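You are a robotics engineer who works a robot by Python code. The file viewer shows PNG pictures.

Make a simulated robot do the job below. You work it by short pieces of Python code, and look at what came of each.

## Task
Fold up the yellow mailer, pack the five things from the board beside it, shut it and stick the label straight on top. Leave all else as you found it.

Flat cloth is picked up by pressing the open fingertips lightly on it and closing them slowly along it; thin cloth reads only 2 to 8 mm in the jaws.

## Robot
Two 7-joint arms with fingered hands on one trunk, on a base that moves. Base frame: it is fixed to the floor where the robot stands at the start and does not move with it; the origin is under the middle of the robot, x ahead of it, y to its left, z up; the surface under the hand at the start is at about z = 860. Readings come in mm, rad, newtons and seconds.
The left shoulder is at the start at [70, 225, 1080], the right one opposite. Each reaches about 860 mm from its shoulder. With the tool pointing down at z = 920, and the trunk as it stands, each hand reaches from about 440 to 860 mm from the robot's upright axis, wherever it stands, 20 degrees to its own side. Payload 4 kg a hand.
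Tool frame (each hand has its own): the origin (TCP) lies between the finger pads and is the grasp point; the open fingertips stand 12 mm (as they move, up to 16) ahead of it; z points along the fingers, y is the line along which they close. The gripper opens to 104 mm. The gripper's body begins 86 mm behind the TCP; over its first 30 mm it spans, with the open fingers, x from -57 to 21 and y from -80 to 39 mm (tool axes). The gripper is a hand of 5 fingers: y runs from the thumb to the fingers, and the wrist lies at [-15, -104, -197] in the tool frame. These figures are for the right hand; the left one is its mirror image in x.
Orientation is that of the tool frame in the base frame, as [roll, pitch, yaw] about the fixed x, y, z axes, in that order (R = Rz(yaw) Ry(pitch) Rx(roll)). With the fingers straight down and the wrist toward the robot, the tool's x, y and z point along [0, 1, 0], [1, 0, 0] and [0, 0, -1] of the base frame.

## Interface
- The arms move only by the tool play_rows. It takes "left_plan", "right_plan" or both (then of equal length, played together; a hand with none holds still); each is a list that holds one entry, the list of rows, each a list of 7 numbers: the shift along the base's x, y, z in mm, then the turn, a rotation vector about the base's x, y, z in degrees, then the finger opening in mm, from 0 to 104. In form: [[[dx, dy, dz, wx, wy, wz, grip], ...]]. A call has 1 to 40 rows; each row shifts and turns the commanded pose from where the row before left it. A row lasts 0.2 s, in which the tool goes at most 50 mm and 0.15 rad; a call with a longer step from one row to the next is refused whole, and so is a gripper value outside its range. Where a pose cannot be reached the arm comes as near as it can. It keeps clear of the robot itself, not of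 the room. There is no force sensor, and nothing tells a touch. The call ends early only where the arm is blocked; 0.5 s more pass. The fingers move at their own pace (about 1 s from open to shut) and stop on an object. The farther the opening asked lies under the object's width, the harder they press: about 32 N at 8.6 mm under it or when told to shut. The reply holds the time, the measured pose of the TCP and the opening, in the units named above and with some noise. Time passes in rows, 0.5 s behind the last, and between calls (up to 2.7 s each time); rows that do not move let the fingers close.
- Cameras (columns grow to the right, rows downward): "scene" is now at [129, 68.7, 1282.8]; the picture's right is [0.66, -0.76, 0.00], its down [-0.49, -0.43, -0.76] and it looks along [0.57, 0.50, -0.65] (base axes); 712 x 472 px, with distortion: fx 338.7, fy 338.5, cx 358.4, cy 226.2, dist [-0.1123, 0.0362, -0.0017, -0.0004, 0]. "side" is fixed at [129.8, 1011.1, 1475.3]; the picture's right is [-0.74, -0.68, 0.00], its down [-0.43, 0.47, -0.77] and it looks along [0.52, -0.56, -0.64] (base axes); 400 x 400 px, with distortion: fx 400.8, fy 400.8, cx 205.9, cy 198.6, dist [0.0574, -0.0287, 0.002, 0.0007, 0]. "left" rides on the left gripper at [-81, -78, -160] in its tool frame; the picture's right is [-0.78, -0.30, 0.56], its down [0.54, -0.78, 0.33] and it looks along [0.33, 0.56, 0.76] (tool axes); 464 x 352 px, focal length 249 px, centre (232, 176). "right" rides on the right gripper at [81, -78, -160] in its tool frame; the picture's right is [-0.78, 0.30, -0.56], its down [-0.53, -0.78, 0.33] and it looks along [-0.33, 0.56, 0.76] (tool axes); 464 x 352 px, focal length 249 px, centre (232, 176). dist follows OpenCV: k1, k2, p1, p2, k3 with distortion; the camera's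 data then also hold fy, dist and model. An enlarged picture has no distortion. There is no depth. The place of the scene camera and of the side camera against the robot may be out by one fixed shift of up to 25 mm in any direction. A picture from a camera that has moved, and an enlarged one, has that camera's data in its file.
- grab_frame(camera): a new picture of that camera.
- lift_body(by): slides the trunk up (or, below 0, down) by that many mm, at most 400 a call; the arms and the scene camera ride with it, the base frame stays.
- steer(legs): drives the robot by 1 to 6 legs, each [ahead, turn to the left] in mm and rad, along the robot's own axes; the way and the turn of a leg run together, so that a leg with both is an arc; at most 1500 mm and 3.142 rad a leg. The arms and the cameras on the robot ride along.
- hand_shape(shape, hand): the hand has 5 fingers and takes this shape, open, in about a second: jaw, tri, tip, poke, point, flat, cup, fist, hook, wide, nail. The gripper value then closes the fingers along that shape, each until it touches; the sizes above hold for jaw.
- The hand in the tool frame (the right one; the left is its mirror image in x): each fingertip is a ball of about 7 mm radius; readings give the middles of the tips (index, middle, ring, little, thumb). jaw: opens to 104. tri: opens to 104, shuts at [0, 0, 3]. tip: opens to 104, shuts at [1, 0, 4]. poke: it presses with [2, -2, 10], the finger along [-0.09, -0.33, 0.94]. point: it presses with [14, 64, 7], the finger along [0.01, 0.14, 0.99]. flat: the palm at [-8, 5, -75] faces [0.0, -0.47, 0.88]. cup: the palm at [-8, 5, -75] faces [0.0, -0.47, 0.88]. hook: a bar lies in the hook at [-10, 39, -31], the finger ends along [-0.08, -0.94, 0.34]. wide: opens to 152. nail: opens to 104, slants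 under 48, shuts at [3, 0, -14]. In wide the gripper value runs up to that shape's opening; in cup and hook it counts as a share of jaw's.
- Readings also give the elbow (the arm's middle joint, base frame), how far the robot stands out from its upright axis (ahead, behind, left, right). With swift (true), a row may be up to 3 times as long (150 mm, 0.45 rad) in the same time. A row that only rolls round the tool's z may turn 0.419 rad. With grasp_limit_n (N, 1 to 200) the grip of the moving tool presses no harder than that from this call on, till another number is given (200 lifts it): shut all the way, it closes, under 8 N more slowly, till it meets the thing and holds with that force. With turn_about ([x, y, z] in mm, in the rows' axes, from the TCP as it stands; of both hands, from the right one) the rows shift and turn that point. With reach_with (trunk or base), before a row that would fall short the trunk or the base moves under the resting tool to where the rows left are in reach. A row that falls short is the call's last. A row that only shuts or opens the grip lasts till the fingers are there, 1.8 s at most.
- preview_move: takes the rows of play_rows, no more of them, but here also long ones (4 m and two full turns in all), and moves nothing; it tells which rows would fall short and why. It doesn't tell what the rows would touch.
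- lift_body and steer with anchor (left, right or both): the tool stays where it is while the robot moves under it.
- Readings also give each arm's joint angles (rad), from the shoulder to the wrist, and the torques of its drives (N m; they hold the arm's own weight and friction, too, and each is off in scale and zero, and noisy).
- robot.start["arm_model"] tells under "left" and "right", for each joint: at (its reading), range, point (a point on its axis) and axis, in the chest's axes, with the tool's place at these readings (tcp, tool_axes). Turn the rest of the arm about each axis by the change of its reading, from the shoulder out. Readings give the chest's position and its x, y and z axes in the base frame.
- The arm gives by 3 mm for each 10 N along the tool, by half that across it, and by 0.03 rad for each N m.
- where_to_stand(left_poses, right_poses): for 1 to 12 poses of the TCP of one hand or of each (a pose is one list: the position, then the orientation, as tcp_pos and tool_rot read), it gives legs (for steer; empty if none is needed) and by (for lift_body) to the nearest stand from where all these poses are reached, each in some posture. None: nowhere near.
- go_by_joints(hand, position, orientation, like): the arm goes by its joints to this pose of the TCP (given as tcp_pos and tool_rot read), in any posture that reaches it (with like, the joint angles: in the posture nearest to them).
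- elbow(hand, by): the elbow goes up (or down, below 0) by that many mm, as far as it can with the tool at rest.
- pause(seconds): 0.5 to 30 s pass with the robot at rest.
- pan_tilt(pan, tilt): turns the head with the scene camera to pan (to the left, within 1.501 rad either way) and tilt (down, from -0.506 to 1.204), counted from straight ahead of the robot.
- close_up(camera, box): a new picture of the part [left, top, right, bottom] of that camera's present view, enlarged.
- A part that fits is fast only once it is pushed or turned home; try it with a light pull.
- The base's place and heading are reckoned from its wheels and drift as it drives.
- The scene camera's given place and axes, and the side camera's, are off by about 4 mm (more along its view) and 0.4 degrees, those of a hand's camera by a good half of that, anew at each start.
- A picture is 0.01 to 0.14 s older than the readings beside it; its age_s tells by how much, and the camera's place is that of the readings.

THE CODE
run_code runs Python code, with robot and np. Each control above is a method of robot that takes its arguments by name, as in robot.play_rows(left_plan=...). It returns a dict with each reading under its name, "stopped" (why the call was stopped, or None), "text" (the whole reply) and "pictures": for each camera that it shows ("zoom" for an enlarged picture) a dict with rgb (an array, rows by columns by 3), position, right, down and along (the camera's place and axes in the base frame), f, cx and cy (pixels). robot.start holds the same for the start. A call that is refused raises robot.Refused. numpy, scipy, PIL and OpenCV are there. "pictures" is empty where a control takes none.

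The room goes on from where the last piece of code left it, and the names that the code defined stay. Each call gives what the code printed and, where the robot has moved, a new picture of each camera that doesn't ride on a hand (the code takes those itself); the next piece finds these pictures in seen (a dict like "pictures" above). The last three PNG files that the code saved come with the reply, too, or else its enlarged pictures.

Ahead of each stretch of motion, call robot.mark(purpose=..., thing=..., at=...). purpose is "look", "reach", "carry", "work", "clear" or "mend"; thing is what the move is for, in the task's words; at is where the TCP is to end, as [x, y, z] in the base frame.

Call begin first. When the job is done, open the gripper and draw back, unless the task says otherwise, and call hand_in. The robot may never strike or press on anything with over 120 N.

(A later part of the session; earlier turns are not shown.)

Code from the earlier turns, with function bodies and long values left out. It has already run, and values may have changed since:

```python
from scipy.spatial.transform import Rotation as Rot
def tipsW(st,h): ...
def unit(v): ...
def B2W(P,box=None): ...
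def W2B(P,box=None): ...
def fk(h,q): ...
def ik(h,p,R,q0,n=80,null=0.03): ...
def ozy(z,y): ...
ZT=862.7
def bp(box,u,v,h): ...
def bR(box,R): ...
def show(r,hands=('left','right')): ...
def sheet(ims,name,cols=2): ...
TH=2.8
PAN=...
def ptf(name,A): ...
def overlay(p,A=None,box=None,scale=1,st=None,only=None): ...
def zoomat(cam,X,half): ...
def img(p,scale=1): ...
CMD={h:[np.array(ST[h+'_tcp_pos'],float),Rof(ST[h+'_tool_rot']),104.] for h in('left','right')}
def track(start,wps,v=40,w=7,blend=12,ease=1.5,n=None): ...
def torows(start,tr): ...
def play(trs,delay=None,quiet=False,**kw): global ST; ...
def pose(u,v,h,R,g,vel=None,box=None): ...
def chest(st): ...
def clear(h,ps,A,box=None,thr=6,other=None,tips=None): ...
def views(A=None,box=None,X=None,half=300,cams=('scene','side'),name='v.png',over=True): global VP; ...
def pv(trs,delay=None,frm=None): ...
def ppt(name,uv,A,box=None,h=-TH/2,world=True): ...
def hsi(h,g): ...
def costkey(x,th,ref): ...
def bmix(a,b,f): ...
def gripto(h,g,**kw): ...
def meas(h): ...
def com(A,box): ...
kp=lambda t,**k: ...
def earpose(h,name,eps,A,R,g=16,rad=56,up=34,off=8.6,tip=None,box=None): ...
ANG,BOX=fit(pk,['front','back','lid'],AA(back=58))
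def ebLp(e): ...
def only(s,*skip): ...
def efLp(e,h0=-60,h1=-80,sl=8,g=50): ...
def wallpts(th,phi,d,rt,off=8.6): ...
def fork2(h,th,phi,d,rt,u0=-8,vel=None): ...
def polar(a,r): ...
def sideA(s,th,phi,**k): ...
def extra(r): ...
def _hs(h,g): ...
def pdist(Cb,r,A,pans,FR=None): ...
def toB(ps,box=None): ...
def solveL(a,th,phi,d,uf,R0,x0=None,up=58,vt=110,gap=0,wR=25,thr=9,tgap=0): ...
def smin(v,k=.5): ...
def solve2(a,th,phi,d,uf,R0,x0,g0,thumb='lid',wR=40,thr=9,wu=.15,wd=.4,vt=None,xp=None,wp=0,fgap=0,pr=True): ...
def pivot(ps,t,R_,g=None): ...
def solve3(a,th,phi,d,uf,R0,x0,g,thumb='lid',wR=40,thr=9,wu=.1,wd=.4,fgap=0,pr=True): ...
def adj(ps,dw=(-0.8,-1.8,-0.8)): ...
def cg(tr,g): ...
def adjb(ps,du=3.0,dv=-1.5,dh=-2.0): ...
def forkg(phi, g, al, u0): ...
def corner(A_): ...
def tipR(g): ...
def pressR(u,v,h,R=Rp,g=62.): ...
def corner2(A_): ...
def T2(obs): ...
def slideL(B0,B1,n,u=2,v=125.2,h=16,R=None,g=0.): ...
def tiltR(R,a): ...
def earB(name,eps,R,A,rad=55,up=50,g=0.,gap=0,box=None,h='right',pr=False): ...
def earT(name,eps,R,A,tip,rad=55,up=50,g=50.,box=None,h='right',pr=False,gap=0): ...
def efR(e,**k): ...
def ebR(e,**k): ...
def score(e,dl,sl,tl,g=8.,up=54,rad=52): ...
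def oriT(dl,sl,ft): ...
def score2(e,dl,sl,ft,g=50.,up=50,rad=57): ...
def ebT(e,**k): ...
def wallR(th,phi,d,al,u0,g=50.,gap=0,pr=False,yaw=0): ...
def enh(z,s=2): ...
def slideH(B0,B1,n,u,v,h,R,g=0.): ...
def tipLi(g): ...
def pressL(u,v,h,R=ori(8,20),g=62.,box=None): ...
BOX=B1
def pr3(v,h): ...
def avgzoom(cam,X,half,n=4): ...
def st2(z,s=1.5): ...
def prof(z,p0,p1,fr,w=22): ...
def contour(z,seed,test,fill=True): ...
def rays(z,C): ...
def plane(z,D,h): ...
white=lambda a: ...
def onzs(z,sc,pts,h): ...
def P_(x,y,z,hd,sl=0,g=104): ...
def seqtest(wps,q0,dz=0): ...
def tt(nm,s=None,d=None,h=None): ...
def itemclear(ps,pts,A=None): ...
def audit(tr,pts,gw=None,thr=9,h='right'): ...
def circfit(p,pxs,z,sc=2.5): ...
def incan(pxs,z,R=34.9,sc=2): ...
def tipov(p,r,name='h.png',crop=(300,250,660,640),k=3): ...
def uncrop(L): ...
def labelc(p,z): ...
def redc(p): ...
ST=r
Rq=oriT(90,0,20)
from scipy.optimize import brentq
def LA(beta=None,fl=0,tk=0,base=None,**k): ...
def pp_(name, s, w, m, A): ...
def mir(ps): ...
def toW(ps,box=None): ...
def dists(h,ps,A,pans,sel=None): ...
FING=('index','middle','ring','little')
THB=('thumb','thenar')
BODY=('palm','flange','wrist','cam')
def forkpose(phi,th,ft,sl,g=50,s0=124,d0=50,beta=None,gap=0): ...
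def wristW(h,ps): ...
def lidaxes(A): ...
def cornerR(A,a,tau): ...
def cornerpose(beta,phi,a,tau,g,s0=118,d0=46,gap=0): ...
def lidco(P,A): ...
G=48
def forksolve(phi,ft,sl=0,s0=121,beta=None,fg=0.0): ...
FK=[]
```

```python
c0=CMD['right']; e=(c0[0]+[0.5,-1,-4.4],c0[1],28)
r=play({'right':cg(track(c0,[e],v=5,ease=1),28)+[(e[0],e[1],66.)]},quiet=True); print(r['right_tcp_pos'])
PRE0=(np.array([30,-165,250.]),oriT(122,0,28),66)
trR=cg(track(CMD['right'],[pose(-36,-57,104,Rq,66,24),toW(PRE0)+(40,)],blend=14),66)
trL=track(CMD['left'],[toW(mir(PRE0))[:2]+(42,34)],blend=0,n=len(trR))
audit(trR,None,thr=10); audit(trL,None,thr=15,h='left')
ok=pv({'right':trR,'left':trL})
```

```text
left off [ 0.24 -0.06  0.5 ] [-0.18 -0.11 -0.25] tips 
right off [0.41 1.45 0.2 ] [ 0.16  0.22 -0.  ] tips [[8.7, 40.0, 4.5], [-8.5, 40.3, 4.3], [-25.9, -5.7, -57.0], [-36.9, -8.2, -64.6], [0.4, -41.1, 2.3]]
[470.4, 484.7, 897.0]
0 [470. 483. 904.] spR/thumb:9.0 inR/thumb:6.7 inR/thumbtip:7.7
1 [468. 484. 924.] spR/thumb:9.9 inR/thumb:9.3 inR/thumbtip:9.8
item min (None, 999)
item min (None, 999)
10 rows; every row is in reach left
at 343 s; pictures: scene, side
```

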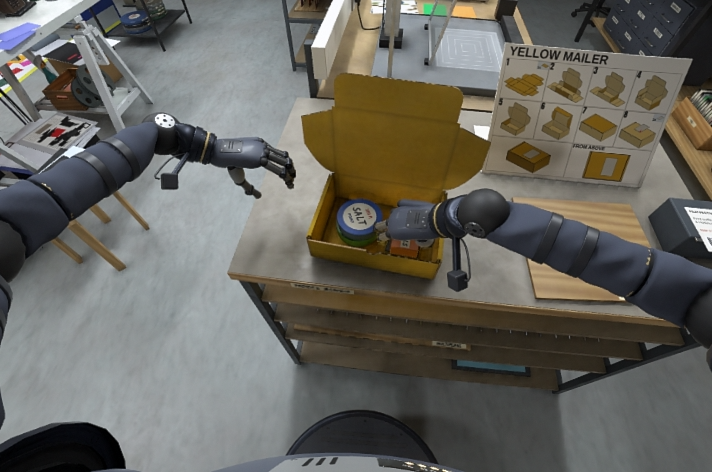

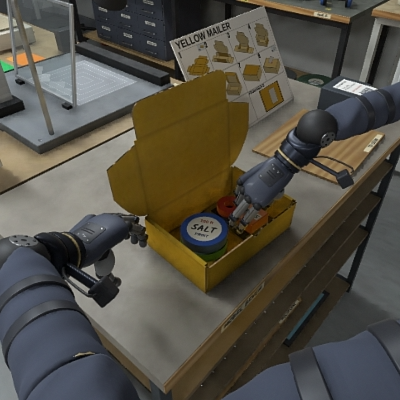

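```python
print('open at PRE0:',clear('right',toW((PRE0[0],PRE0[1],104)),ANG,thr=25))
es,en=lidaxes(ANG)
def entry(k,dth=9,ft=29):
    R=oriT(137+dth,0,ft); T=_hs('right',G)[3]; mid=(T[3]+T[4])/2
    c=FK[0][0]+FK[0][1]@mid; return (c+k*es-R@mid,R,G)
for k in (0,15,30,50,65):
    ps=entry(k); print(k,dists('right',ps,ANG,['lid','tuck','flR'],THB),dists('right',ps,ANG,['lid','tuck','flR'],FING),wristW('left',mir(ps))[1])
CG=lambda beta,phi,tau,gap=0,g=G: cornerpose(beta,phi,24,tau,g,gap=gap)[0]
print('idx gap',dists('right',CG(95,95,52),LA(95,95),['lid'],FING))
W2=(FK[-1][0]+[8,-38,28],oriT(75,5,18),G); W3=(np.array([85,-175,240.]),oriT(42,12,8),G)
seq=[('pre0',PRE0),('e65',entry(60)),('e0',entry(0)),('f0',FK[0]),('f45',FK[4]),('f102',FK[-1]),('W2',W2),('W3',W3),('c45',CG(95,45,52,10)),('c95',CG(95,95,52)),('b70',CG(70,95,45)),('b45',CG(45,95,30))]
def seq2(h,wps,q0=None,s=None,null=0.01):
    q=np.array(ST[h+'_joint angles']) if q0 is None else np.array(q0); s=s or CMD[h]
    for nm,w in wps:
        tr=track(s,[w],v=45,blend=0); c,Rc=chest(ST); me=0;mm=9
        for ps in tr:
            q,e,mg,P=ik(h,Rc.T@(ps[0]-c),Rc.T@ps[1],q,30,null=null); me=max(me,e);mm=min(mm,mg)
        print(' ',nm,q,round(me,1),round(mm,2),(Rc@P[3]+c).round()); s=w
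    return q
print('R'); seq2('right',[(n,toW(p)) for n,p in seq]); print('L'); seq2('left',[(n,toW(mir(p))) for n,p in seq])
r=robot.preview_move(right_plan=[torows(CMD['right'],[toW(p) for n,p in seq])],left_plan=[torows(CMD['left'],[toW(mir(p)) for n,p in seq])]); print(r['text'][:600])
```

```text
open at PRE0: 
0 (5.782625398423649, 'flR', 'thumb') (3.357422998050188, 'lid', 'ringtip') 592
15 (10.70485960583395, 'flR', 'thumbtip') (3.357422998050186, 'lid', 'ringtip') 593
30 (15.836313133429233, 'flR', 'thumbtip') (3.3574229980501897, 'lid', 'ringtip') 594
50 (29.337289198810495, 'flR', 'thumbtip') (3.3574229980501844, 'lid', 'ringtip') 596
65 (41.76045279490997, 'flR', 'thumbtip') (3.3574229980501826, 'tuck', 'ringtip') 598
idx gap (0.5044384761591019, 'lid', 'indextip')
R
  pre0 [ 1.31  0.83 -1.15  1.73 -1.51  1.31  1.87] 0.0 0.41 [ 286.   66. 1246.]
  e65 [ 1.55  0.56 -1.44  1.24 -1.36  1.45  1.33] 0.0 0.55 [ 340.  143. 1295.]
  e0 [ 1.48  0.58 -1.52  1.27 -1.37  1.33  1.31] 0.0 0.59 [ 337.  139. 1274.]
  f0 [ 1.46  0.61 -1.5   1.3  -1.35  1.26  1.43] 0.0 0.69 [ 332.  128. 1269.]
  f45 [ 1.37  0.79 -1.43  1.62 -1.51  0.92  2.17] 0.0 0.77 [ 298.   79. 1255.]
  f102 [ 1.21  0.72 -1.24  1.74 -1.91  0.93  2.77] 0.0 0.23 [ 300.   95. 1215.]
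  W2 [ 1.08  0.8  -1.    1.77 -1.83  0.96  2.69] 0.0 0.26 [ 273.   71. 1195.]
  W3 [ 0.57  0.3  -0.09  1.87 -2.48  1.45  2.85] 0.0 0.07 [ 233.  198. 1045.]
  c45 [ 0.82 -0.07  0.45  1.28 -2.68  1.78  2.98] 1.7 0.02 [ 292.  314. 1089.]
  c95 [ 0.78 -0.23  0.49  1.43 -2.81  1.82  2.98] 1.5 0.02 [ 274.  364. 1083.]
  b70 [ 0.37 -0.08  0.25  1.81 -2.35  1.49  2.93] 0.9 0.02 [ 175.  311. 1000.]
  b45 [ 0.11  0.12  0.13  1.76 -1.74  1.1   2.46] 0.0 0.1 [ 97. 242. 977.]
L
  pre0 [ 1.34  0.65 -1.12  1.38  1.74 -1.47 -1.73] 0.0 0.54 [ 261.  933. 1245.]
  e65 [ 1.52  0.3  -1.33  0.81  1.72 -1.63 -2.27] 0.0 0.38 [ 321.  831. 1289.]
  e0 [ 1.43  0.32 -1.35  0.85  1.69 -1.54 -2.28] 0.0 0.4 [ 316.  838. 1258.]
  f0 [ 1.39  0.35 -1.29  0.86  1.72 -1.51 -2.15] 0.0 0.48 [ 312.  845. 1250.]
  f45 [ 1.23  0.56 -1.12  1.27  1.69 -1.23 -1.46] 0.0 0.51 [ 270.  908. 1211.]
  f102 [ 1.16  0.58 -1.09  1.48  1.5  -1.05 -0.93] 0.0 0.79 [ 260.  913. 1194.]
  W2 [ 1.14  0.63 -0.97  1.42  1.62 -1.09 -1.  ] 0.0 0.92 [ 248.  928. 1195.]
  W3 [ 1.06  0.72 -0.89  1.49  1.4  -0.91 -0.41] 0.0 0.93 [ 222.  952. 1184.]
  c45 [ 1.22  0.32 -0.8   0.56  1.66 -1.34 -0.29] 0.0 0.53 [ 303.  841. 1205.]
  c95 [ 1.1   0.4  -0.8   0.93  1.62 -1.27 -0.06] 0.0 0.63 [ 279.  866. 1172.]
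  b70 [ 0.71  0.58 -0.59  1.42  1.65 -0.98 -0.26] 0.0 0.77 [ 191.  915. 1098.]
  b45 [ 0.42  0.41 -0.23  1.36  1.88 -1.13 -0.89] 0.0 0.82 [ 138.  868. 1030.]
right hand would fall short: row 11 (row 11: the arm would meet the robot's body; short by 17.0 mm and 0.122 rad; another posture of the arm reaches the last pose; with reach_with the robot looks for a place from which the rows are in reach)
left fingertips at the last pose, as now bent (base frame): [[528.0, 630.0, 1033.0], [542.0, 637.0, 1025.0], [555.0, 646.0, 1021.0], [568.0, 661.0, 1023.0], [486.0, 669.0, 981.0]]
right fingertips at the last pose, as now bent (base frame): [[510.0, 450.0, 1035.0], [523.0, 441.0, 1026.0], [493.0, 369.0, 1026.0], [500.0, 356.0, 1023.0], [462.0, 416.0, 979.0
at 343 s; pictures: scene, side
```

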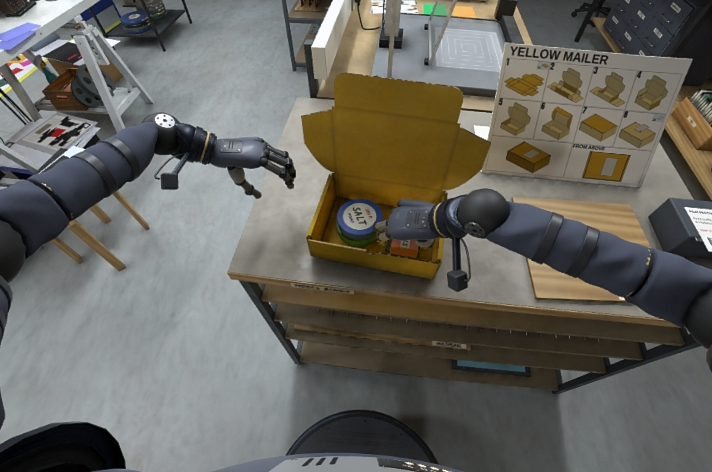

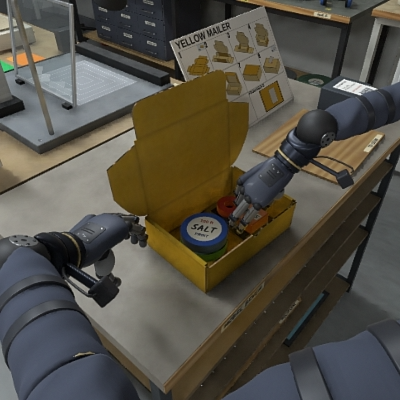

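```python
c_,Rc=chest(ST)
def ikW(h,ps,q,n=60,null=0.01): 
    c,Rc=chest(ST); return ik(h,Rc.T@(ps[0]-c),Rc.T@ps[1],q,n,null=null)
def fkW(h,q):
    c,Rc=chest(ST); p,R,P,A=fk(h,q); return (Rc@p+c,Rc@R)
def flip(q): 
    q=np.array(q); q[4]+=np.pi if q[4]<0 else -np.pi; q[5]*=-1; q[6]+=-np.pi if q[6]>0 else np.pi; return q
def jpath(qa,qb,g=66,n=25):
    out=[];mn=999;zmin=9999;dev=0
    pa,pb=fkW('right',qa)[0],fkW('right',qb)[0]
    for t in np.linspace(0,1,n):
        p,R=fkW('right',qa+(qb-qa)*t); pb_=toB((p,R,g)); d=dists('right',pb_,ANG,list(PAN)); 
        if d[0]<mn: mn=d[0];w=d[1:]+(round(t,2),)
        dev=max(dev,np.linalg.norm(np.cross(p-pa,unit(pb-pa)))); out.append(p); zmin=min(zmin,p[2])
    return round(mn),w,round(dev),round(zmin),np.array(out)
qn=np.array(ST['right_joint angles'])
for S_,E_ in [((-45,-100,150),(0,-190,250)),((-60,-130,170),(-20,-200,250)),((-60,-170,170),(-20,-210,250)),((-70,-200,170),(-40,-220,240)),((-50,-70,130),(0,-190,250))]:
    for eo in (oriT(115,0,28),oriT(95,0,25)):
        S=pose(*S_,Rq,66); E=pose(*E_,eo,66)
        qa=ikW('right',S,qn,null=0.0)[0]; qb=ikW('right',E,flip(ikW('right',E,qa,null=0.0)[0]),null=0.0)[0]
        r_=jpath(qa,qb); print(S_,E_,qa,qb,r_[:4])
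```

```text
(-45, -100, 150) (0, -190, 250) [ 1.03  0.84 -1.24  2.04 -2.02  0.93  2.76] [ 1.29  0.99 -1.18  1.91  1.65 -1.19 -1.14] (8, ('tuck', 'indextip', np.float64(0.79)), 202, 1013)
(-45, -100, 150) (0, -190, 250) [ 1.03  0.84 -1.24  2.04 -2.02  0.93  2.76] [ 1.22  1.06 -1.13  1.99  1.53 -1.03 -0.78] (16, ('tuck', 'indextip', np.float64(0.79)), 193, 1013)
(-60, -130, 170) (-20, -200, 250) [ 1.05  0.96 -1.22  2.13 -1.96  0.94  2.74] [ 1.27  1.05 -1.16  1.99  1.65 -1.18 -1.12] (26, ('tuck', 'indextip', np.float64(0.79)), 201, 1033)
(-60, -130, 170) (-20, -200, 250) [ 1.05  0.96 -1.22  2.13 -1.96  0.94  2.74] [ 1.2   1.12 -1.13  2.06  1.54 -1.01 -0.77] (39, ('tuck', 'indextip', np.float64(0.79)), 192, 1033)
(-60, -170, 170) (-20, -210, 250) [ 1.04  1.09 -1.22  2.15 -1.86  0.88  2.63] [ 1.27  1.08 -1.16  1.99  1.67 -1.18 -1.15] (43, ('tuck', 'indextip', np.float64(0.75)), 169, 1033)
(-60, -170, 170) (-20, -210, 250) [ 1.04  1.09 -1.22  2.15 -1.86  0.88  2.63] [ 1.21  1.15 -1.13  2.06  1.57 -1.   -0.8 ] (50, ('tuck', 'indextip', np.float64(0.79)), 164, 1033)
(-70, -200, 170) (-40, -220, 240) [ 1.02  1.2  -1.21  2.19 -1.79  0.83  2.55] [ 1.23  1.15 -1.15  2.06  1.66 -1.15 -1.14] (57, ('tuck', 'indextip', np.float64(0.71)), 141, 1033)
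(-70, -200, 170) (-40, -220, 240) [ 1.02  1.2  -1.21  2.19 -1.79  0.83  2.55] [ 1.17  1.22 -1.14  2.14  1.56 -0.96 -0.79] (66, ('tuck', 'indextip', np.float64(0.75)), 138, 1033)
(-50, -70, 130) (0, -190, 250) [ 1.    0.75 -1.26  2.   -2.13  0.94  2.82] [ 1.3   0.99 -1.18  1.91  1.65 -1.19 -1.14] (-1, ('tuck', 'indextip', np.float64(0.79)), 206, 993)
(-50, -70, 130) (0, -190, 250) [ 1.    0.75 -1.26  2.   -2.13  0.94  2.82] [ 1.22  1.06 -1.13  1.99  1.53 -1.03 -0.78] (10, ('tuck', 'indextip', np.float64(0.79)), 196, 993)
at 343 s; pictures: none, as the robot has not moved
```

```python
S=pose(-70,-205,175,Rq,66); E=pose(-40,-225,240,oriT(100,0,25),66)
trR=cg(track(CMD['right'],[pose(-36,-57,104,Rq,66,24),S+(42,)],blend=14),66)
audit(trR,None,thr=6)
if pv({'right':trR}):
    robot.mark(purpose='clear',thing='orange STILLS box, packed',at=list(S[0]))
    r=play({'right':trR})
    qa=np.array(r['right_joint angles']); qb=ikW('right',E,flip(ikW('right',E,qa,null=0.0)[0]),null=0.0)[0]; print(qa,qb,jpath(qa,qb)[:4])
    z=zoomat('scene',bp(BOX,0,0,20),110); img(z,1.5).save('zs.png')
```

```text
item min (None, 999)
9 rows; every row is in reach right 
t 345.1 stopped: None base [-39.2, 498.3, 0.075] chest z 1300.5
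left [518.9, 764.4, 958.1] [2.789, -0.001, 0.266] grip 61.3 jaw 
   q [1.004, 0.836, -1.215, 1.162, 2.29, -1.045, -1.494] tau [16.35, 5.73, 9.12, 1.82, 1.05, 0.14, 0.06] elbow [190.5, 976.0, 1179.8]
right [418.0, 344.4, 1035.4] [3.137, 0.347, 3.061] grip 66.9 tri 
   q [0.984, 1.203, -1.164, 2.196, -1.78, 0.846, 2.541] tau [11.63, 4.59, 5.68, 1.72, -0.04, -0.77, 0.05] elbow [181.2, -12.6, 1234.2]
left off [ 0.24 -0.06  0.4 ] [-0.18 -0.11 -0.25] tips 
right off [-1.98  4.7  -2.3 ] [ 0.26  0.1  -0.02] tips [[8.7, 40.0, 4.5], [-8.5, 40.3, 4.3], [-25.0, -7.4, -54.8], [-36.9, -8.2, -62.1], [0.4, -41.1, 2.3]]
[ 0.98  1.2  -1.16  2.2  -1.78  0.85  2.54] [ 1.15  1.21 -1.09  2.11  1.61 -1.03 -0.91] (68, ('tuck', 'indextip', np.float64(0.75)), 145, 1036)
at 345 s; pictures: scene, side, zs.png
```

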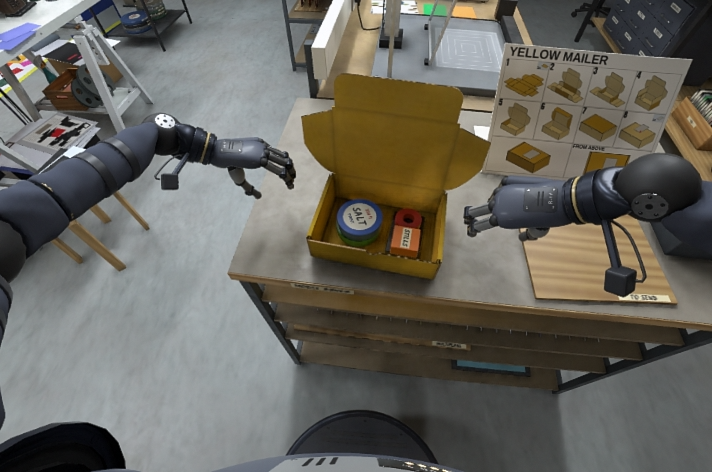

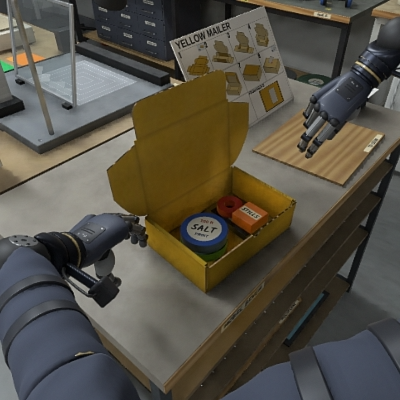

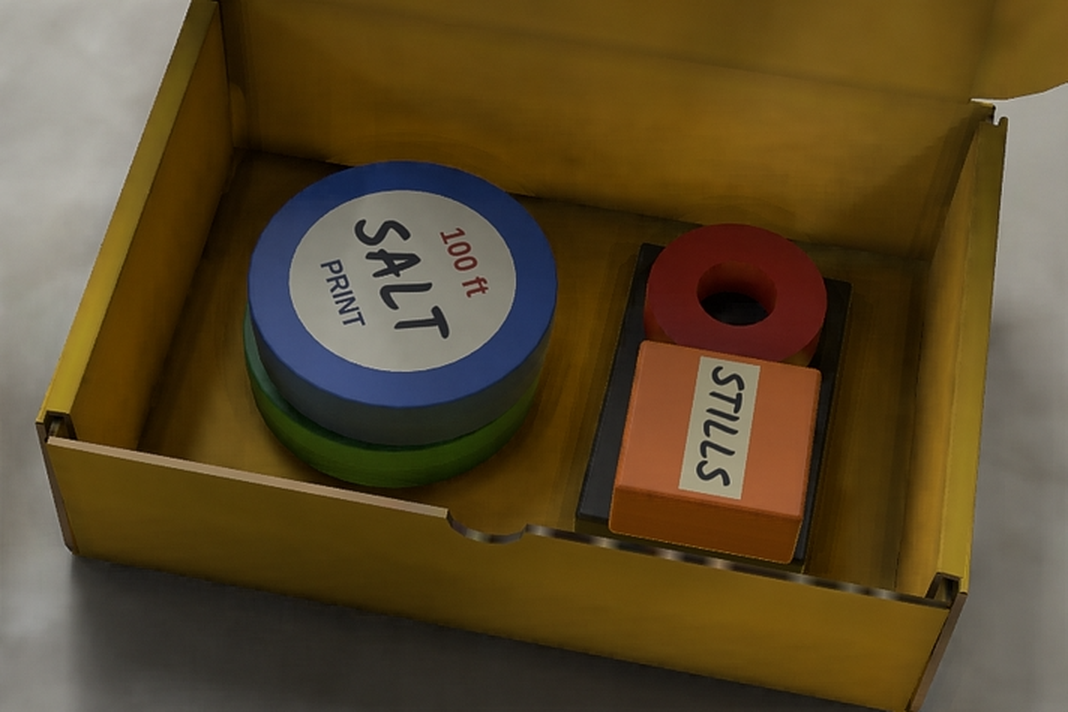

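```python
robot.mark(purpose='reach',thing="the mailer lid's side flaps",at=list(toW(FK[0])[0]))
r=robot.go_by_joints(hand='right',position=[float(x) for x in E[0]],orientation=[float(x) for x in Rot.from_matrix(E[1]).as_euler('xyz')],like=[float(x) for x in qb]); ST=r; show(r,('right',)); print(extra(r))
r=robot.hand_shape(shape='jaw',hand='right'); ST=r; show(r,('right',))
CMD['right']=[E[0],E[1],104.]; print(np.array(r['right_tcp_pos'])-E[0])
views(X=bp(BOX,40,0,150),half=210)
```

```text
t 349.8 stopped: None base [-39.2, 498.3, 0.075] chest z 1300.9
right [448.3, 316.8, 1102.0] [-3.059, 0.433, -3.028] grip 66.9 tri 
   q [1.114, 1.204, -1.054, 2.107, 1.604, -1.04, -0.909] tau [12.46, 3.73, 5.84, 0.66, 0.17, 0.6, 0.03] elbow [185.6, -10.9, 1249.8]
[]
t 350.7 stopped: None base [-39.2, 498.3, 0.075] chest z 1300.9
right [448.7, 317.0, 1101.9] [-3.06, 0.429, -3.028] grip 96.1 jaw 
   q [1.114, 1.203, -1.056, 2.107, 1.602, -1.042, -0.908] tau [12.07, 3.97, 6.21, 1.13, 0.19, 0.75, -0.01] elbow [185.9, -9.1, 1253.3]
[ 0.38 -0.4  -0.8 ]
at 351 s; pictures: scene, side, scene_v.png, side_v.png
```

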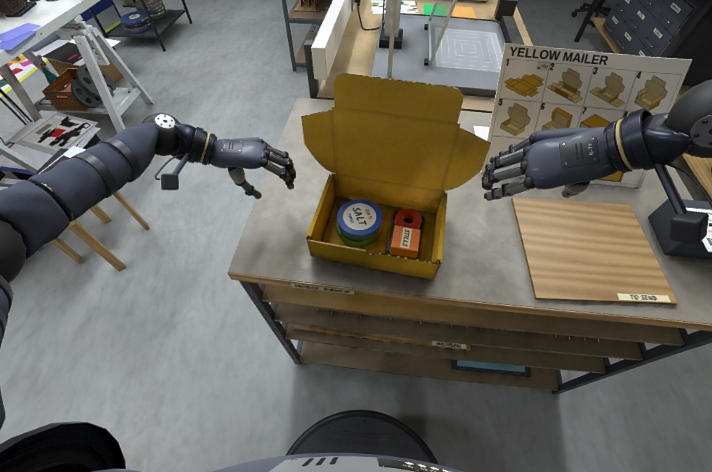

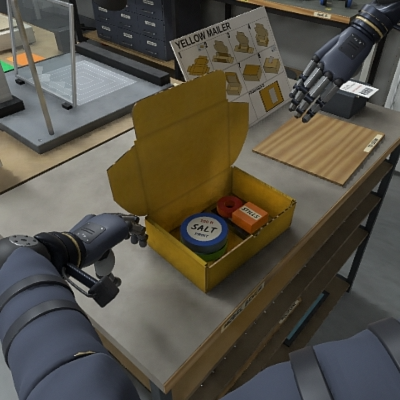

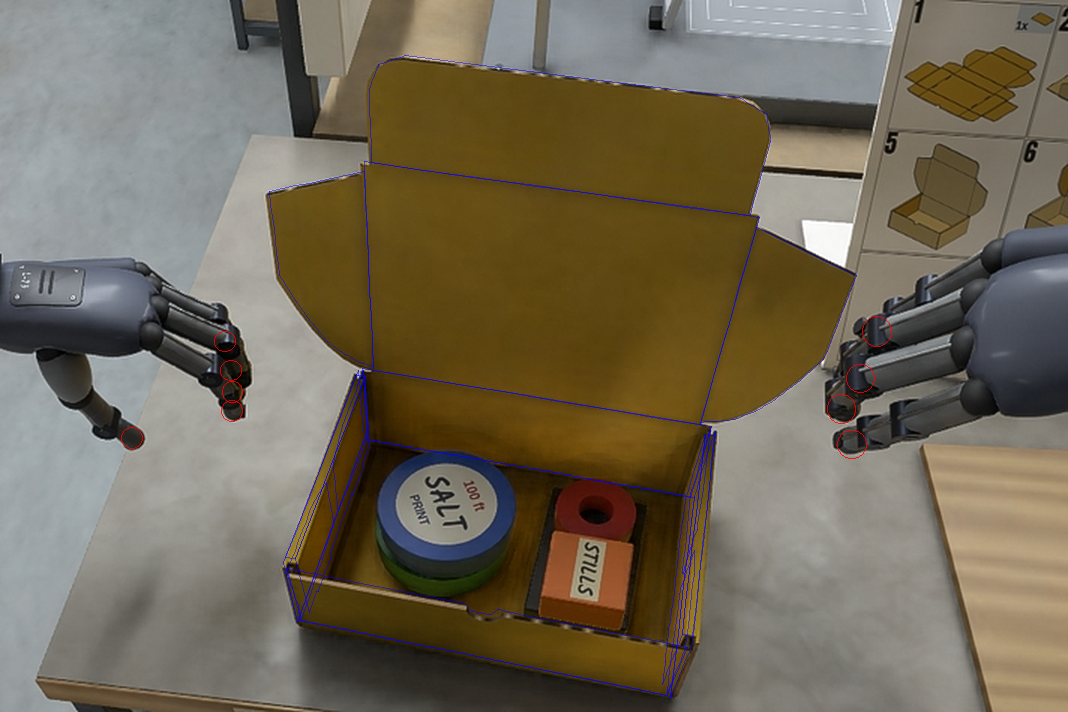

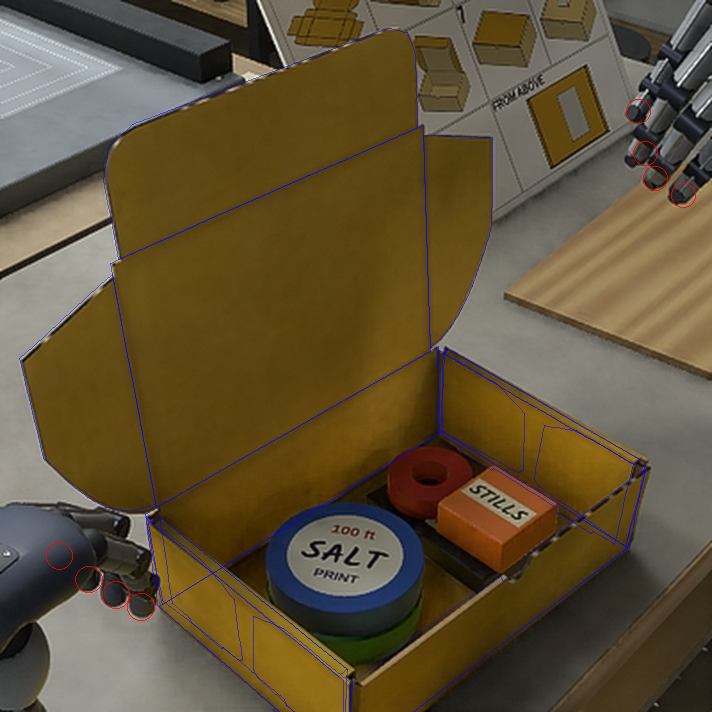

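```python
def audit2(h,tr,A=None,thr=6,skip=('TABLE','floor')):
    for i,ps in enumerate(tr):
        a=A[i] if isinstance(A,list) else (A or ANG)
        s=' '.join(x for x in clear(h,ps,a,thr=thr).split(' ') if x and not x.startswith(skip))
        if s: print(h[0],i,s)
e1=entry(48); e1=(e1[0]-5*en,e1[1],G); e2=entry(22); e2=(e2[0]-1.5*en,e2[1],G)
via=(np.array([45,-165,250.]),oriT(125,0,28),42)
def setg(tr,gs): return [(p,R,float(g)) for (p,R,_),g in zip(tr,gs)]
trR=track(CMD['right'],[toW(via)+(34,),toW(e1)+(18,),toW(e2)+(10,)],blend=8,w=7)
trL=track(CMD['left'],[toW(mir(via))+(34,),toW(mir(e1))+(18,),toW(mir(e2))+(10,)],blend=8,w=7.5)
N=max(len(trR),len(trL))
trR=track(CMD['right'],[toW(via)+(24,),toW(e1)+(18,),toW(e2)+(10,)],blend=8,w=7,n=N); 
gsR=[max(41,104-16*(i+1)) for i in range(N)]; gsR[-5:]=[G]*5; gsL=[max(41,62-8*(i+1)) for i in range(N)]; gsL[-5:]=[G]*5
trR=setg(trR,gsR); trL=setg(trL,gsL); print(len(trR),len(trL),gsR)
audit2('right',trR); audit2('left',trL)
ok=pv({'right':trR,'left':trL})
r_=robot.preview_move(right_plan=[torows(CMD['right'],[toW(p) for n,p in seq])],left_plan=[torows(CMD['left'],[toW(mir(p)) for n,p in seq])]); print(r_['text'][:300])
```

```text
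16 16 [88, 72, 56, 41, 41, 41, 41, 41, 41, 41, 41, 48, 48, 48, 48, 48]
r 14 lid/ringtip:5.2
r 15 lid/ringtip:4.9
l 14 lid/ringtip:5.3
l 15 lid/ringtip:4.9
16 rows; every row is in reach left 
every row is in reach
left fingertips at the last pose, as now bent (base frame): [[528.0, 630.0, 1033.0], [542.0, 637.0, 1025.0], [555.0, 646.0, 1021.0], [568.0, 661.0, 1023.0], [486.0, 669.0, 981.0]]
right fingertips at the last pose, as now bent (base frame): [[526.0, 453.0, 1046.0], [539.0, 445.
at 353 s; pictures: scene, side
```

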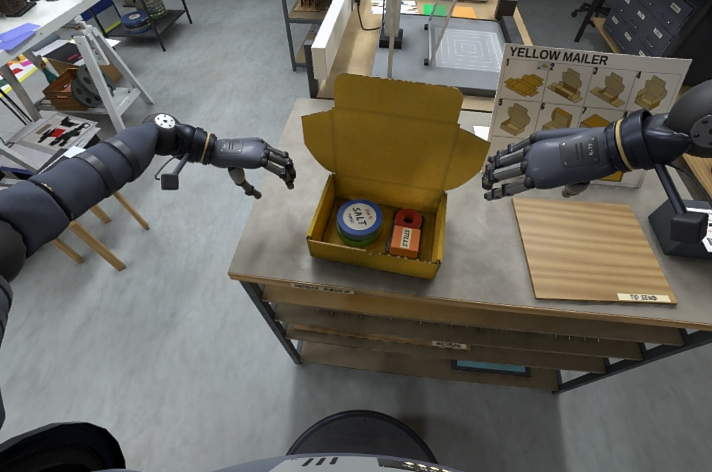

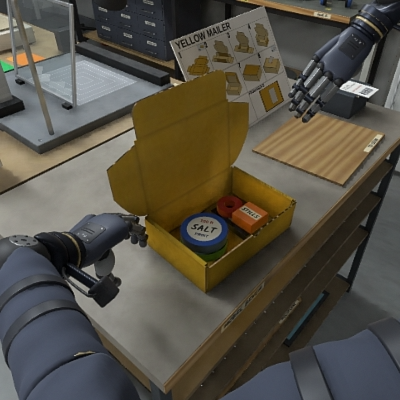

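```python
r=play({'right':trR,'left':trL},grasp_limit_n=200)
for h in('right','left'): print(h,lidco(W2B(tipsW(r,h))-[0,0,ZT],ANG))
views(X=bp(BOX,90,0,190),half=170)
ims=[overlay(robot.grab_frame(camera=c)['pictures'][c],ANG,BOX,1.6,ST,only=['lid','tuck','flL','flR']) for c in('left','right')]; sheet(ims,'h.png')
```

```text
t 359.0 stopped: None base [-39.2, 498.3, 0.075] chest z 1301.8
left [615.2, 678.8, 1070.0] [-2.709, -0.27, -1.121] grip 47.0 jaw 
   q [1.477, 0.325, -1.386, 0.848, 1.738, -1.555, -2.278] tau [21.13, 0.62, 7.89, 0.88, 0.61, 0.09, 0.06] elbow [318.9, 834.6, 1276.5]
right [592.9, 383.0, 1067.9] [-2.713, 0.275, -2.182] grip 47.1 jaw 
   q [1.337, 0.55, -1.204, 1.272, 1.578, -1.518, -1.808] tau [19.87, 1.26, 5.72, 2.05, 0.24, 0.26, 0.03] elbow [335.2, 143.1, 1241.6]
left off [0.41 0.3  0.92] [ 0.28  0.02 -0.23] tips [[-6.2, 30.9, 3.7], [10.6, 30.9, 4.2], [26.6, 31.1, -0.3], [43.0, 33.1, -11.7], [0.7, -31.6, 3.0]]
right off [ 1.38 -0.29 -1.18] [0.09 0.08 0.06] tips [[6.2, 29.3, 4.4], [-11.4, 31.1, 4.1], [-27.1, 30.9, -0.2], [-43.1, 32.6, -12.6], [-0.7, -31.3, 3.2]]
right [[ 114.4 -137.   -23.4]
 [ 119.4 -121.4  -16.6]
 [ 128.  -108.5  -11.6]
 [ 142.5  -94.3  -12.3]
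 [ 145.6 -165.2   20.9]]
left [[116.2 136.4 -26.1]
 [121.  122.5 -18. ]
 [129.5 109.  -13.3]
 [143.1  94.2 -13.5]
 [148.1 165.3  19.8]]
at 359 s; pictures: scene, side, scene_v.png, side_v.png, h.png
```

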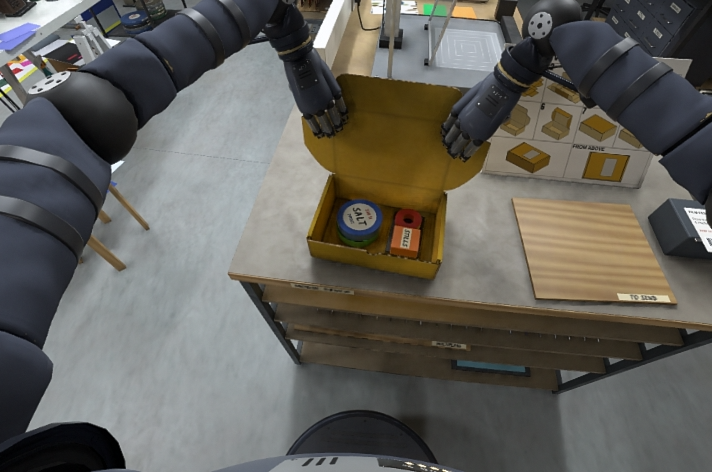

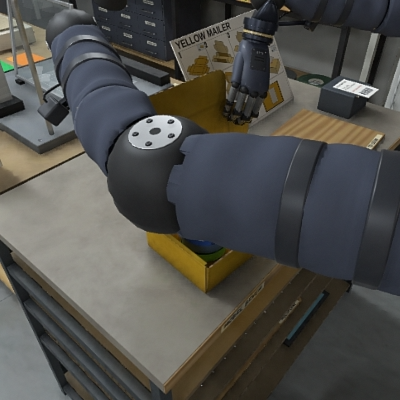

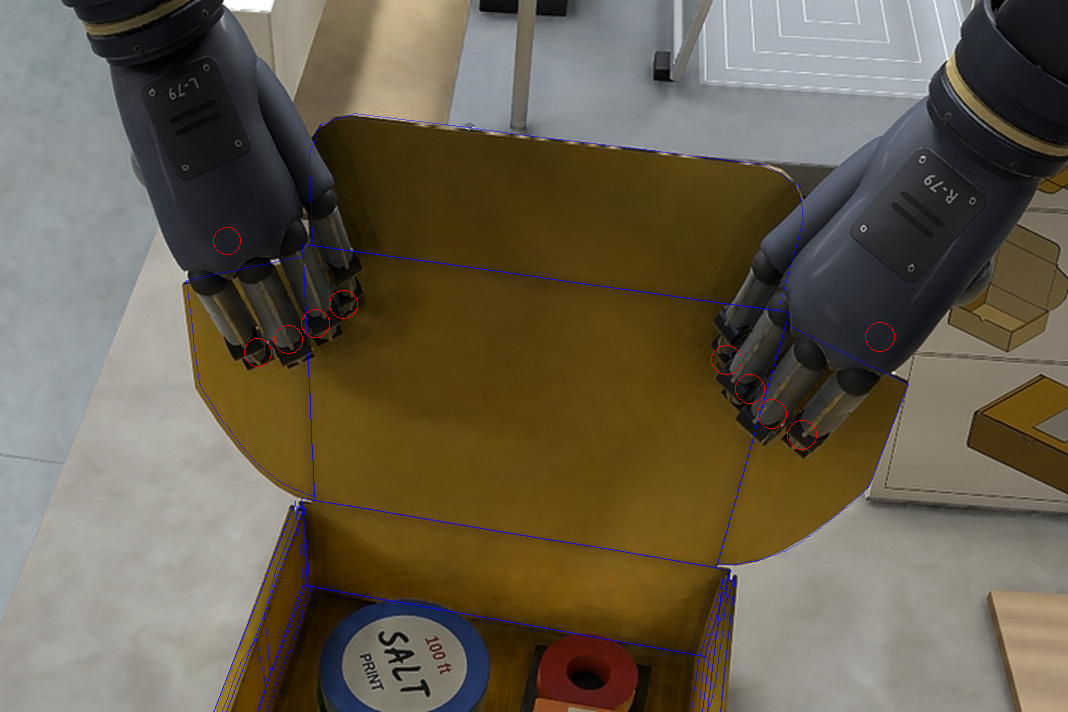

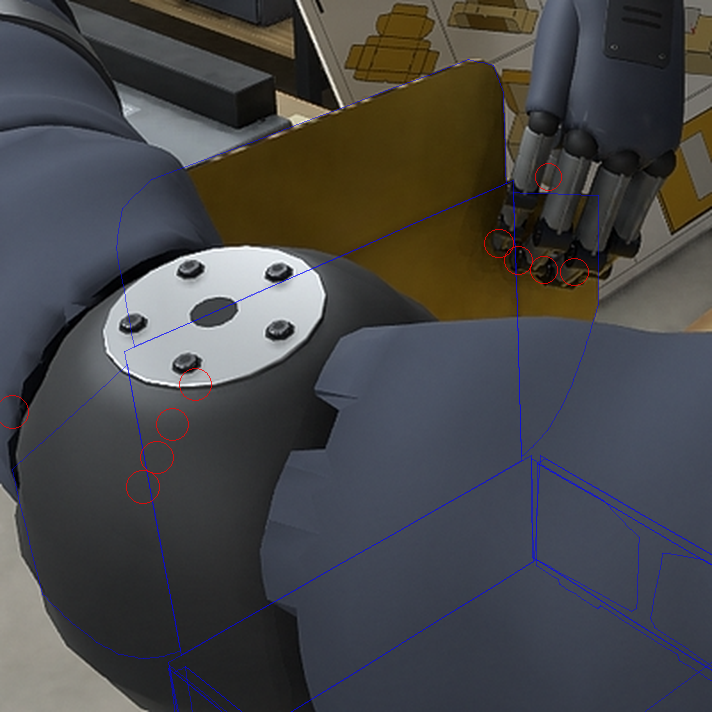

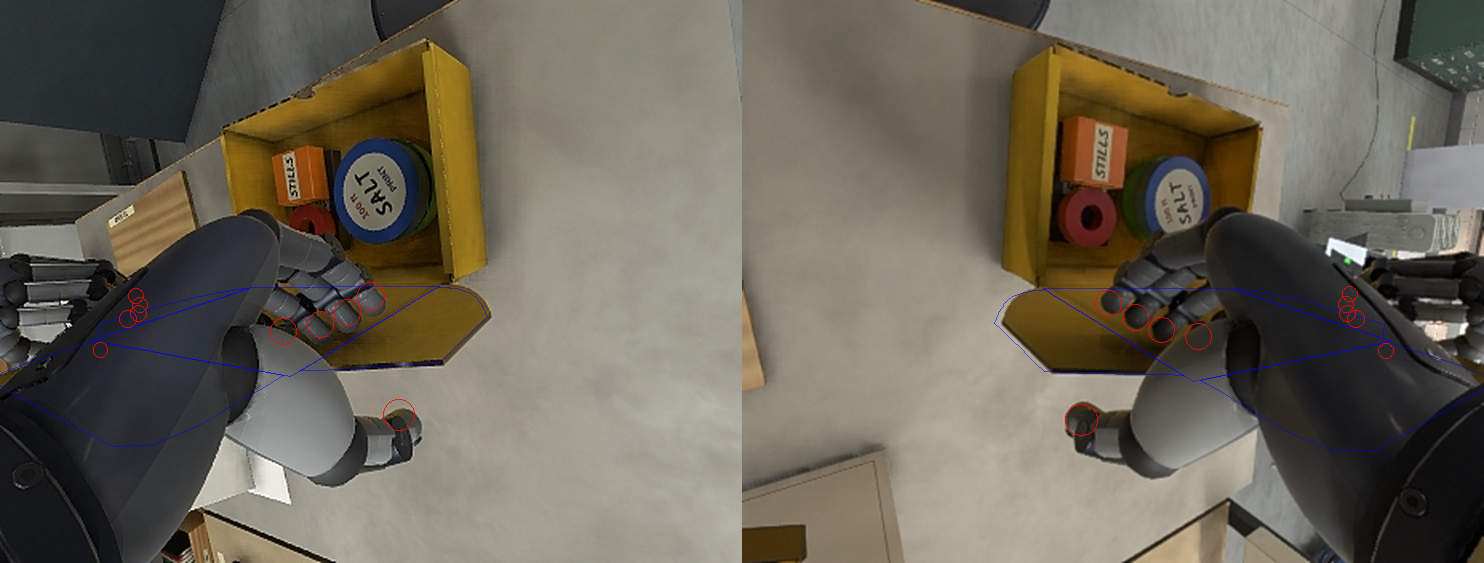

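```python
BOX['c']=B2W([0,1.2,0])[:2]
def sym(wps,**k):
    trR=track(CMD['right'],[toW(w[:3])+tuple(w[3:]) for w in wps],**k); k2=dict(k); k2['n']=len(trR)
    trL=track(CMD['left'],[toW(mir(w[:3]))+tuple(w[3:]) for w in wps],**k2)
    return {'right':trR,'left':trL}
trs=sym([entry(2,5)+(9,)]+[p+(7,) for p in FK[:5]],w=5,blend=3)
trs={h:cg(t,G) for h,t in trs.items()}
if pv(trs):
    robot.mark(purpose='work',thing="fold the mailer lid's side flaps inward",at=list(toW(FK[-1])[0]))
    r=play(trs)
    A1=LA(None,45)
    views(A=A1,X=bp(BOX,90,0,190),half=170,cams=('scene',))
    ims=[overlay(robot.grab_frame(camera=c)['pictures'][c],A1,BOX,1.6,ST,only=['lid','tuck','flL','flR','front']) for c in('left','right')]; sheet(ims,'h.png')
```

```text
13 rows; every row is in reach left 
t 362.0 stopped: None base [-39.2, 498.3, 0.075] chest z 1298.2
left [583.1, 665.7, 1059.9] [-3.066, -0.394, -0.275] grip 47.1 jaw 
   q [1.347, 0.593, -1.321, 1.258, 1.845, -1.14, -1.496] tau [19.39, 1.08, 10.54, 0.9, 0.84, 1.09, 0.27] elbow [270.0, 917.8, 1240.5]
right [562.5, 405.8, 1058.9] [-3.071, 0.394, -3.027] grip 47.7 jaw 
   q [1.173, 0.742, -1.131, 1.618, 1.489, -1.087, -0.976] tau [16.98, 2.02, 6.7, 2.92, 0.53, 0.72, 0.15] elbow [295.8, 90.5, 1207.6]
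left off [1.02 2.59 1.5 ] [ 0.14  0.02 -0.42] tips [[-6.2, 30.9, 3.7], [10.6, 30.9, 4.2], [27.7, 30.7, 0.4], [41.5, 32.3, -11.7], [0.7, -31.1, 2.7]]
right off [ 0.69 -0.2   0.5 ] [0.13 0.08 0.35] tips [[6.2, 29.3, 4.4], [-11.4, 31.1, 4.1], [-27.1, 30.9, -0.2], [-43.1, 32.6, -12.6], [1.4, -31.2, 3.1]]
at 362 s; pictures: scene, side, scene_v.png, h.png
```

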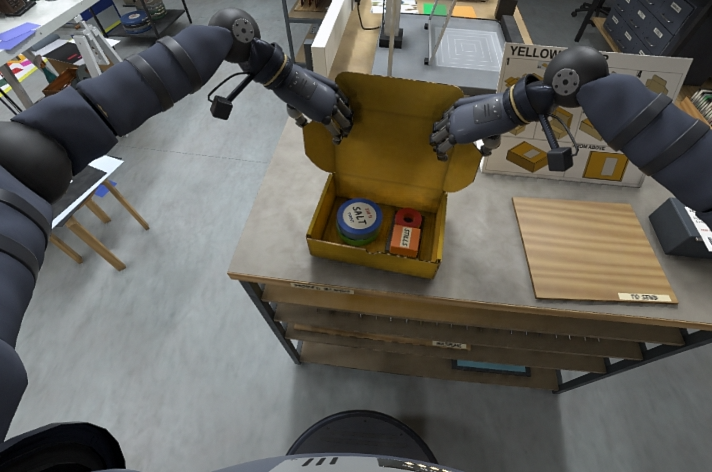

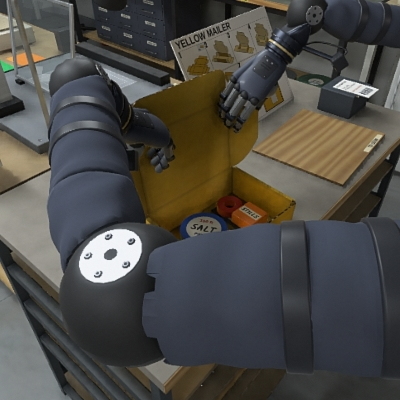

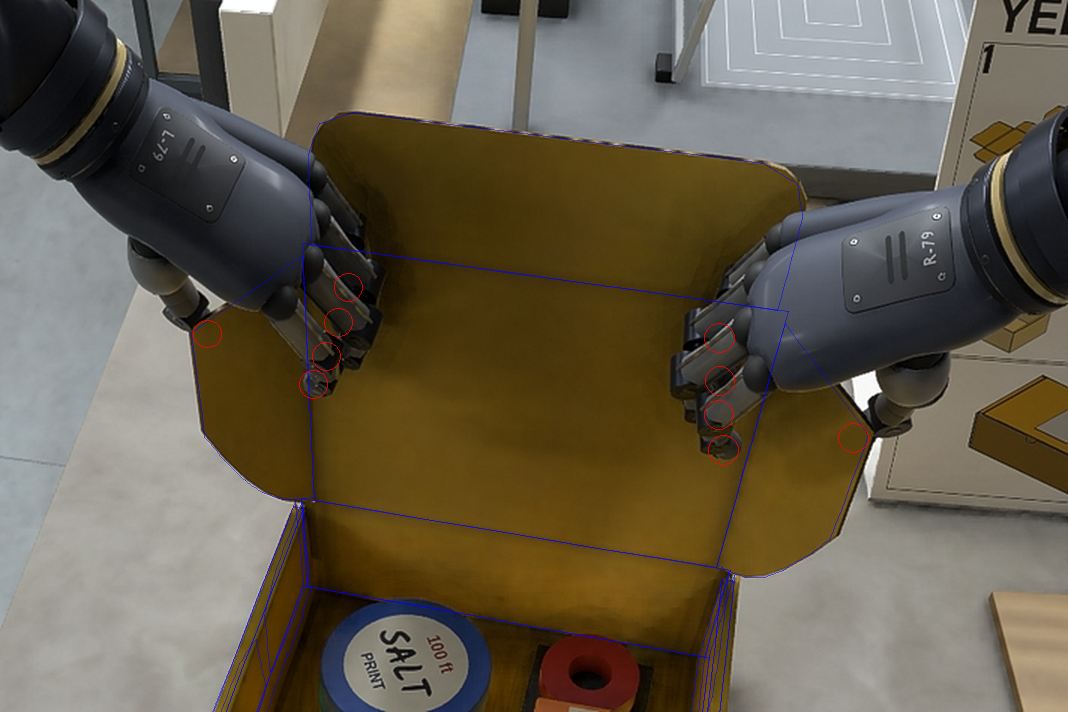

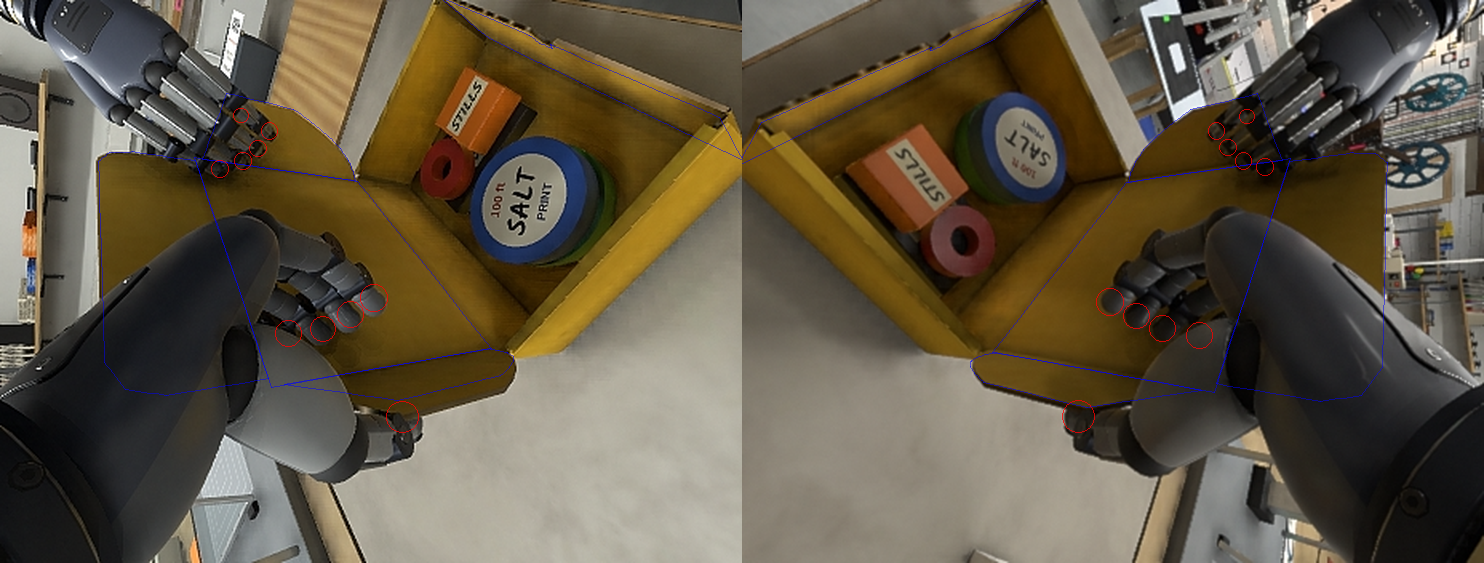

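```python
def flapnow(ps,prev,rest,beta=None):
    # smallest flap angle >= rest at which the thumb does not cut it, searched down from prev
    ph=prev
    while dists('right',ps,LA(beta,ph),['flR'],THB)[0]<-0.05 and ph<125: ph+=1
    while ph>rest and dists('right',ps,LA(beta,ph-1),['flR'],THB)[0]>0: ph-=1
    return ph
c45=CG(95,45,52,9)
print(c45[0])
T1=(np.array([56,-130,228.]),oriT(73,3,18),G); T2_=(np.array([74,-176,236.]),oriT(52,10,10),G)
trs=sym([p+(8,) for p in FK[5:]],w=5,blend=3)
tr2=track(trs['right'][-1],[toW(T1)+(16,),toW(T2_)+(24,),toW(c45)+(18,)],w=7.5,blend=9)
ph=102
for ps in tr2:
    pb_=toB(ps); ph=flapnow(pb_,ph,48); A=LA(None,ph)
    print(pb_[0].round(),ph,[ (round(x[0]),)+x[1:] for x in (dists('right',pb_,A,['flR'],FING),dists('right',pb_,A,['lid','tuck'],FING),dists('right',pb_,A,['flR'],THB),dists('right',pb_,A,['lid','tuck','flR'],BODY))],wristW('left',mir(pb_))[1])
```

```text
[ 110.55 -151.97  191.06]
[ 55. -89. 204.] 98 [(43, 'flR', 'ringtip'), (0, 'lid', 'littletip'), (1, 'flR', 'thumbtip'), (26, 'tuck', 'palm')] 493
[  55. -101.  211.] 84 [(34, 'flR', 'littletip'), (-1, 'tuck', 'littletip'), (0, 'flR', 'thumbtip'), (26, 'tuck', 'palm')] 493
[  55. -115.  219.] 72 [(22, 'flR', 'ringtip'), (-1, 'tuck', 'littletip'), (1, 'flR', 'thumbtip'), (27, 'tuck', 'palm')] 493
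[  57. -128.  226.] 58 [(12, 'flR', 'ringtip'), (-3, 'tuck', 'littletip'), (1, 'flR', 'thumbtip'), (31, 'tuck', 'palm')] 494
[  61. -142.  230.] 48 [(8, 'flR', 'ringtip'), (2, 'tuck', 'little'), (7, 'flR', 'thumbtip'), (39, 'tuck', 'palm')] 496
[  67. -157.  233.] 48 [(7, 'flR', 'middletip'), (14, 'lid', 'middletip'), (18, 'flR', 'thumbtip'), (52, 'tuck', 'palm')] 498
[  72. -171.  235.] 48 [(10, 'flR', 'indextip'), (22, 'lid', 'indextip'), (29, 'flR', 'thumbtip'), (62, 'tuck', 'palm')] 501
[  77. -174.  232.] 48 [(11, 'flR', 'indextip'), (22, 'lid', 'indextip'), (29, 'flR', 'thumbtip'), (59, 'tuck', 'palm')] 511
[  82. -171.  226.] 48 [(10, 'flR', 'indextip'), (18, 'lid', 'indextip'), (24, 'flR', 'thumbtip'), (53, 'tuck', 'palm')] 526
[  86. -168.  221.] 48 [(11, 'flR', 'indextip'), (16, 'lid', 'indextip'), (20, 'flR', 'thumbtip'), (49, 'tuck', 'palm')] 541
[  91. -165.  215.] 48 [(14, 'flR', 'indextip'), (16, 'lid', 'indextip'), (16, 'flR', 'thumbtip'), (48, 'tuck', 'palm')] 557
[  96. -162.  209.] 48 [(17, 'flR', 'indextip'), (17, 'lid', 'indextip'), (14, 'flR', 'thumbtip'), (50, 'tuck', 'palm')] 572
[ 100. -159.  204.] 48 [(20, 'flR', 'indextip'), (20, 'lid', 'indextip'), (13, 'flR', 'thumbtip'), (55, 'tuck', 'palm')] 587
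[ 105. -156.  198.] 48 [(24, 'flR', 'indextip'), (24, 'lid', 'indextip'), (12, 'flR', 'thumbtip'), (63, 'tuck', 'palm')] 601
[ 109. -153.  193.] 48 [(28, 'flR', 'indextip'), (28, 'lid', 'indextip'), (11, 'flR', 'thumbtip'), (71, 'tuck', 'palm')] 614
[ 111. -152.  191.] 48 [(30, 'flR', 'indextip'), (30, 'lid', 'indextip'), (11, 'flR', 'thumbtip'), (74, 'lid', 'palm')] 619
at 362 s; pictures: none, as the robot has not moved
```

```python
CG2=lambda beta,phi,a,tau,gap=0,g=G,d0=46: cornerpose(beta,phi,a,tau,g,d0=d0,gap=gap)[0]
b0=180-ANG['back']-ANG['lid']; print(b0)
c45=CG2(b0,47,13,58,6)
T1=(np.array([46,-132,230.]),oriT(74,3,18),G); T2_=(np.array([70,-178,240.]),oriT(48,8,10),G)
trA=sym([p+(8,) for p in FK[5:]],w=5,blend=3)
trB={h:track(trA[h][-1],[toW(f(T1))+(16,),toW(f(T2_))+(24,),toW(f(c45))+(18,)],w=7.5,blend=9,n=17) for h,f in(('right',lambda p:p),('left',mir))}
ph=102
for ps in trB['right']:
    pb_=toB(ps); ph=flapnow(pb_,ph,48); A=LA(None,ph)
    print(pb_[0].round(),ph,[ round(x[0]) for x in (dists('right',pb_,A,['flR'],FING),dists('right',pb_,A,['lid','tuck'],FING),dists('right',pb_,A,['flR'],THB),dists('right',pb_,A,['lid','tuck','flR'],BODY))],wristW('left',mir(pb_))[1])
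trs={h:cg(trA[h]+trB[h],G) for h in trA}
ok=pv(trs)
```

```text
95.08445467608946
[ 54. -89. 204.] 98 [43, 1, 1, 27] 492
[  52. -101.  211.] 85 [36, 3, 0, 29] 490
[  49. -113.  219.] 74 [26, 5, 0, 32] 488
[  48. -126.  226.] 48 [21, 7, 8, 38] 487
[  49. -138.  231.] 48 [14, 6, 11, 43] 487
[  55. -150.  234.] 48 [10, 13, 17, 50] 488
[  62. -162.  237.] 48 [12, 21, 24, 60] 488
[  68. -173.  239.] 48 [14, 27, 32, 65] 490
[  73. -176.  236.] 48 [15, 26, 31, 62] 497
[  78. -173.  230.] 48 [13, 22, 25, 56] 508
[  83. -170.  224.] 48 [14, 20, 19, 51] 519
[  88. -167.  218.] 48 [17, 20, 14, 49] 530
[  93. -164.  211.] 48 [21, 22, 10, 50] 542
[  98. -161.  205.] 48 [25, 25, 9, 54] 553
[ 103. -158.  199.] 48 [29, 29, 8, 61] 564
[ 107. -156.  193.] 48 [33, 33, 7, 68] 574
[ 109. -155.  191.] 48 [35, 35, 7, 71] 577
25 rows; every row is in reach left
at 362 s; pictures: scene, side
```

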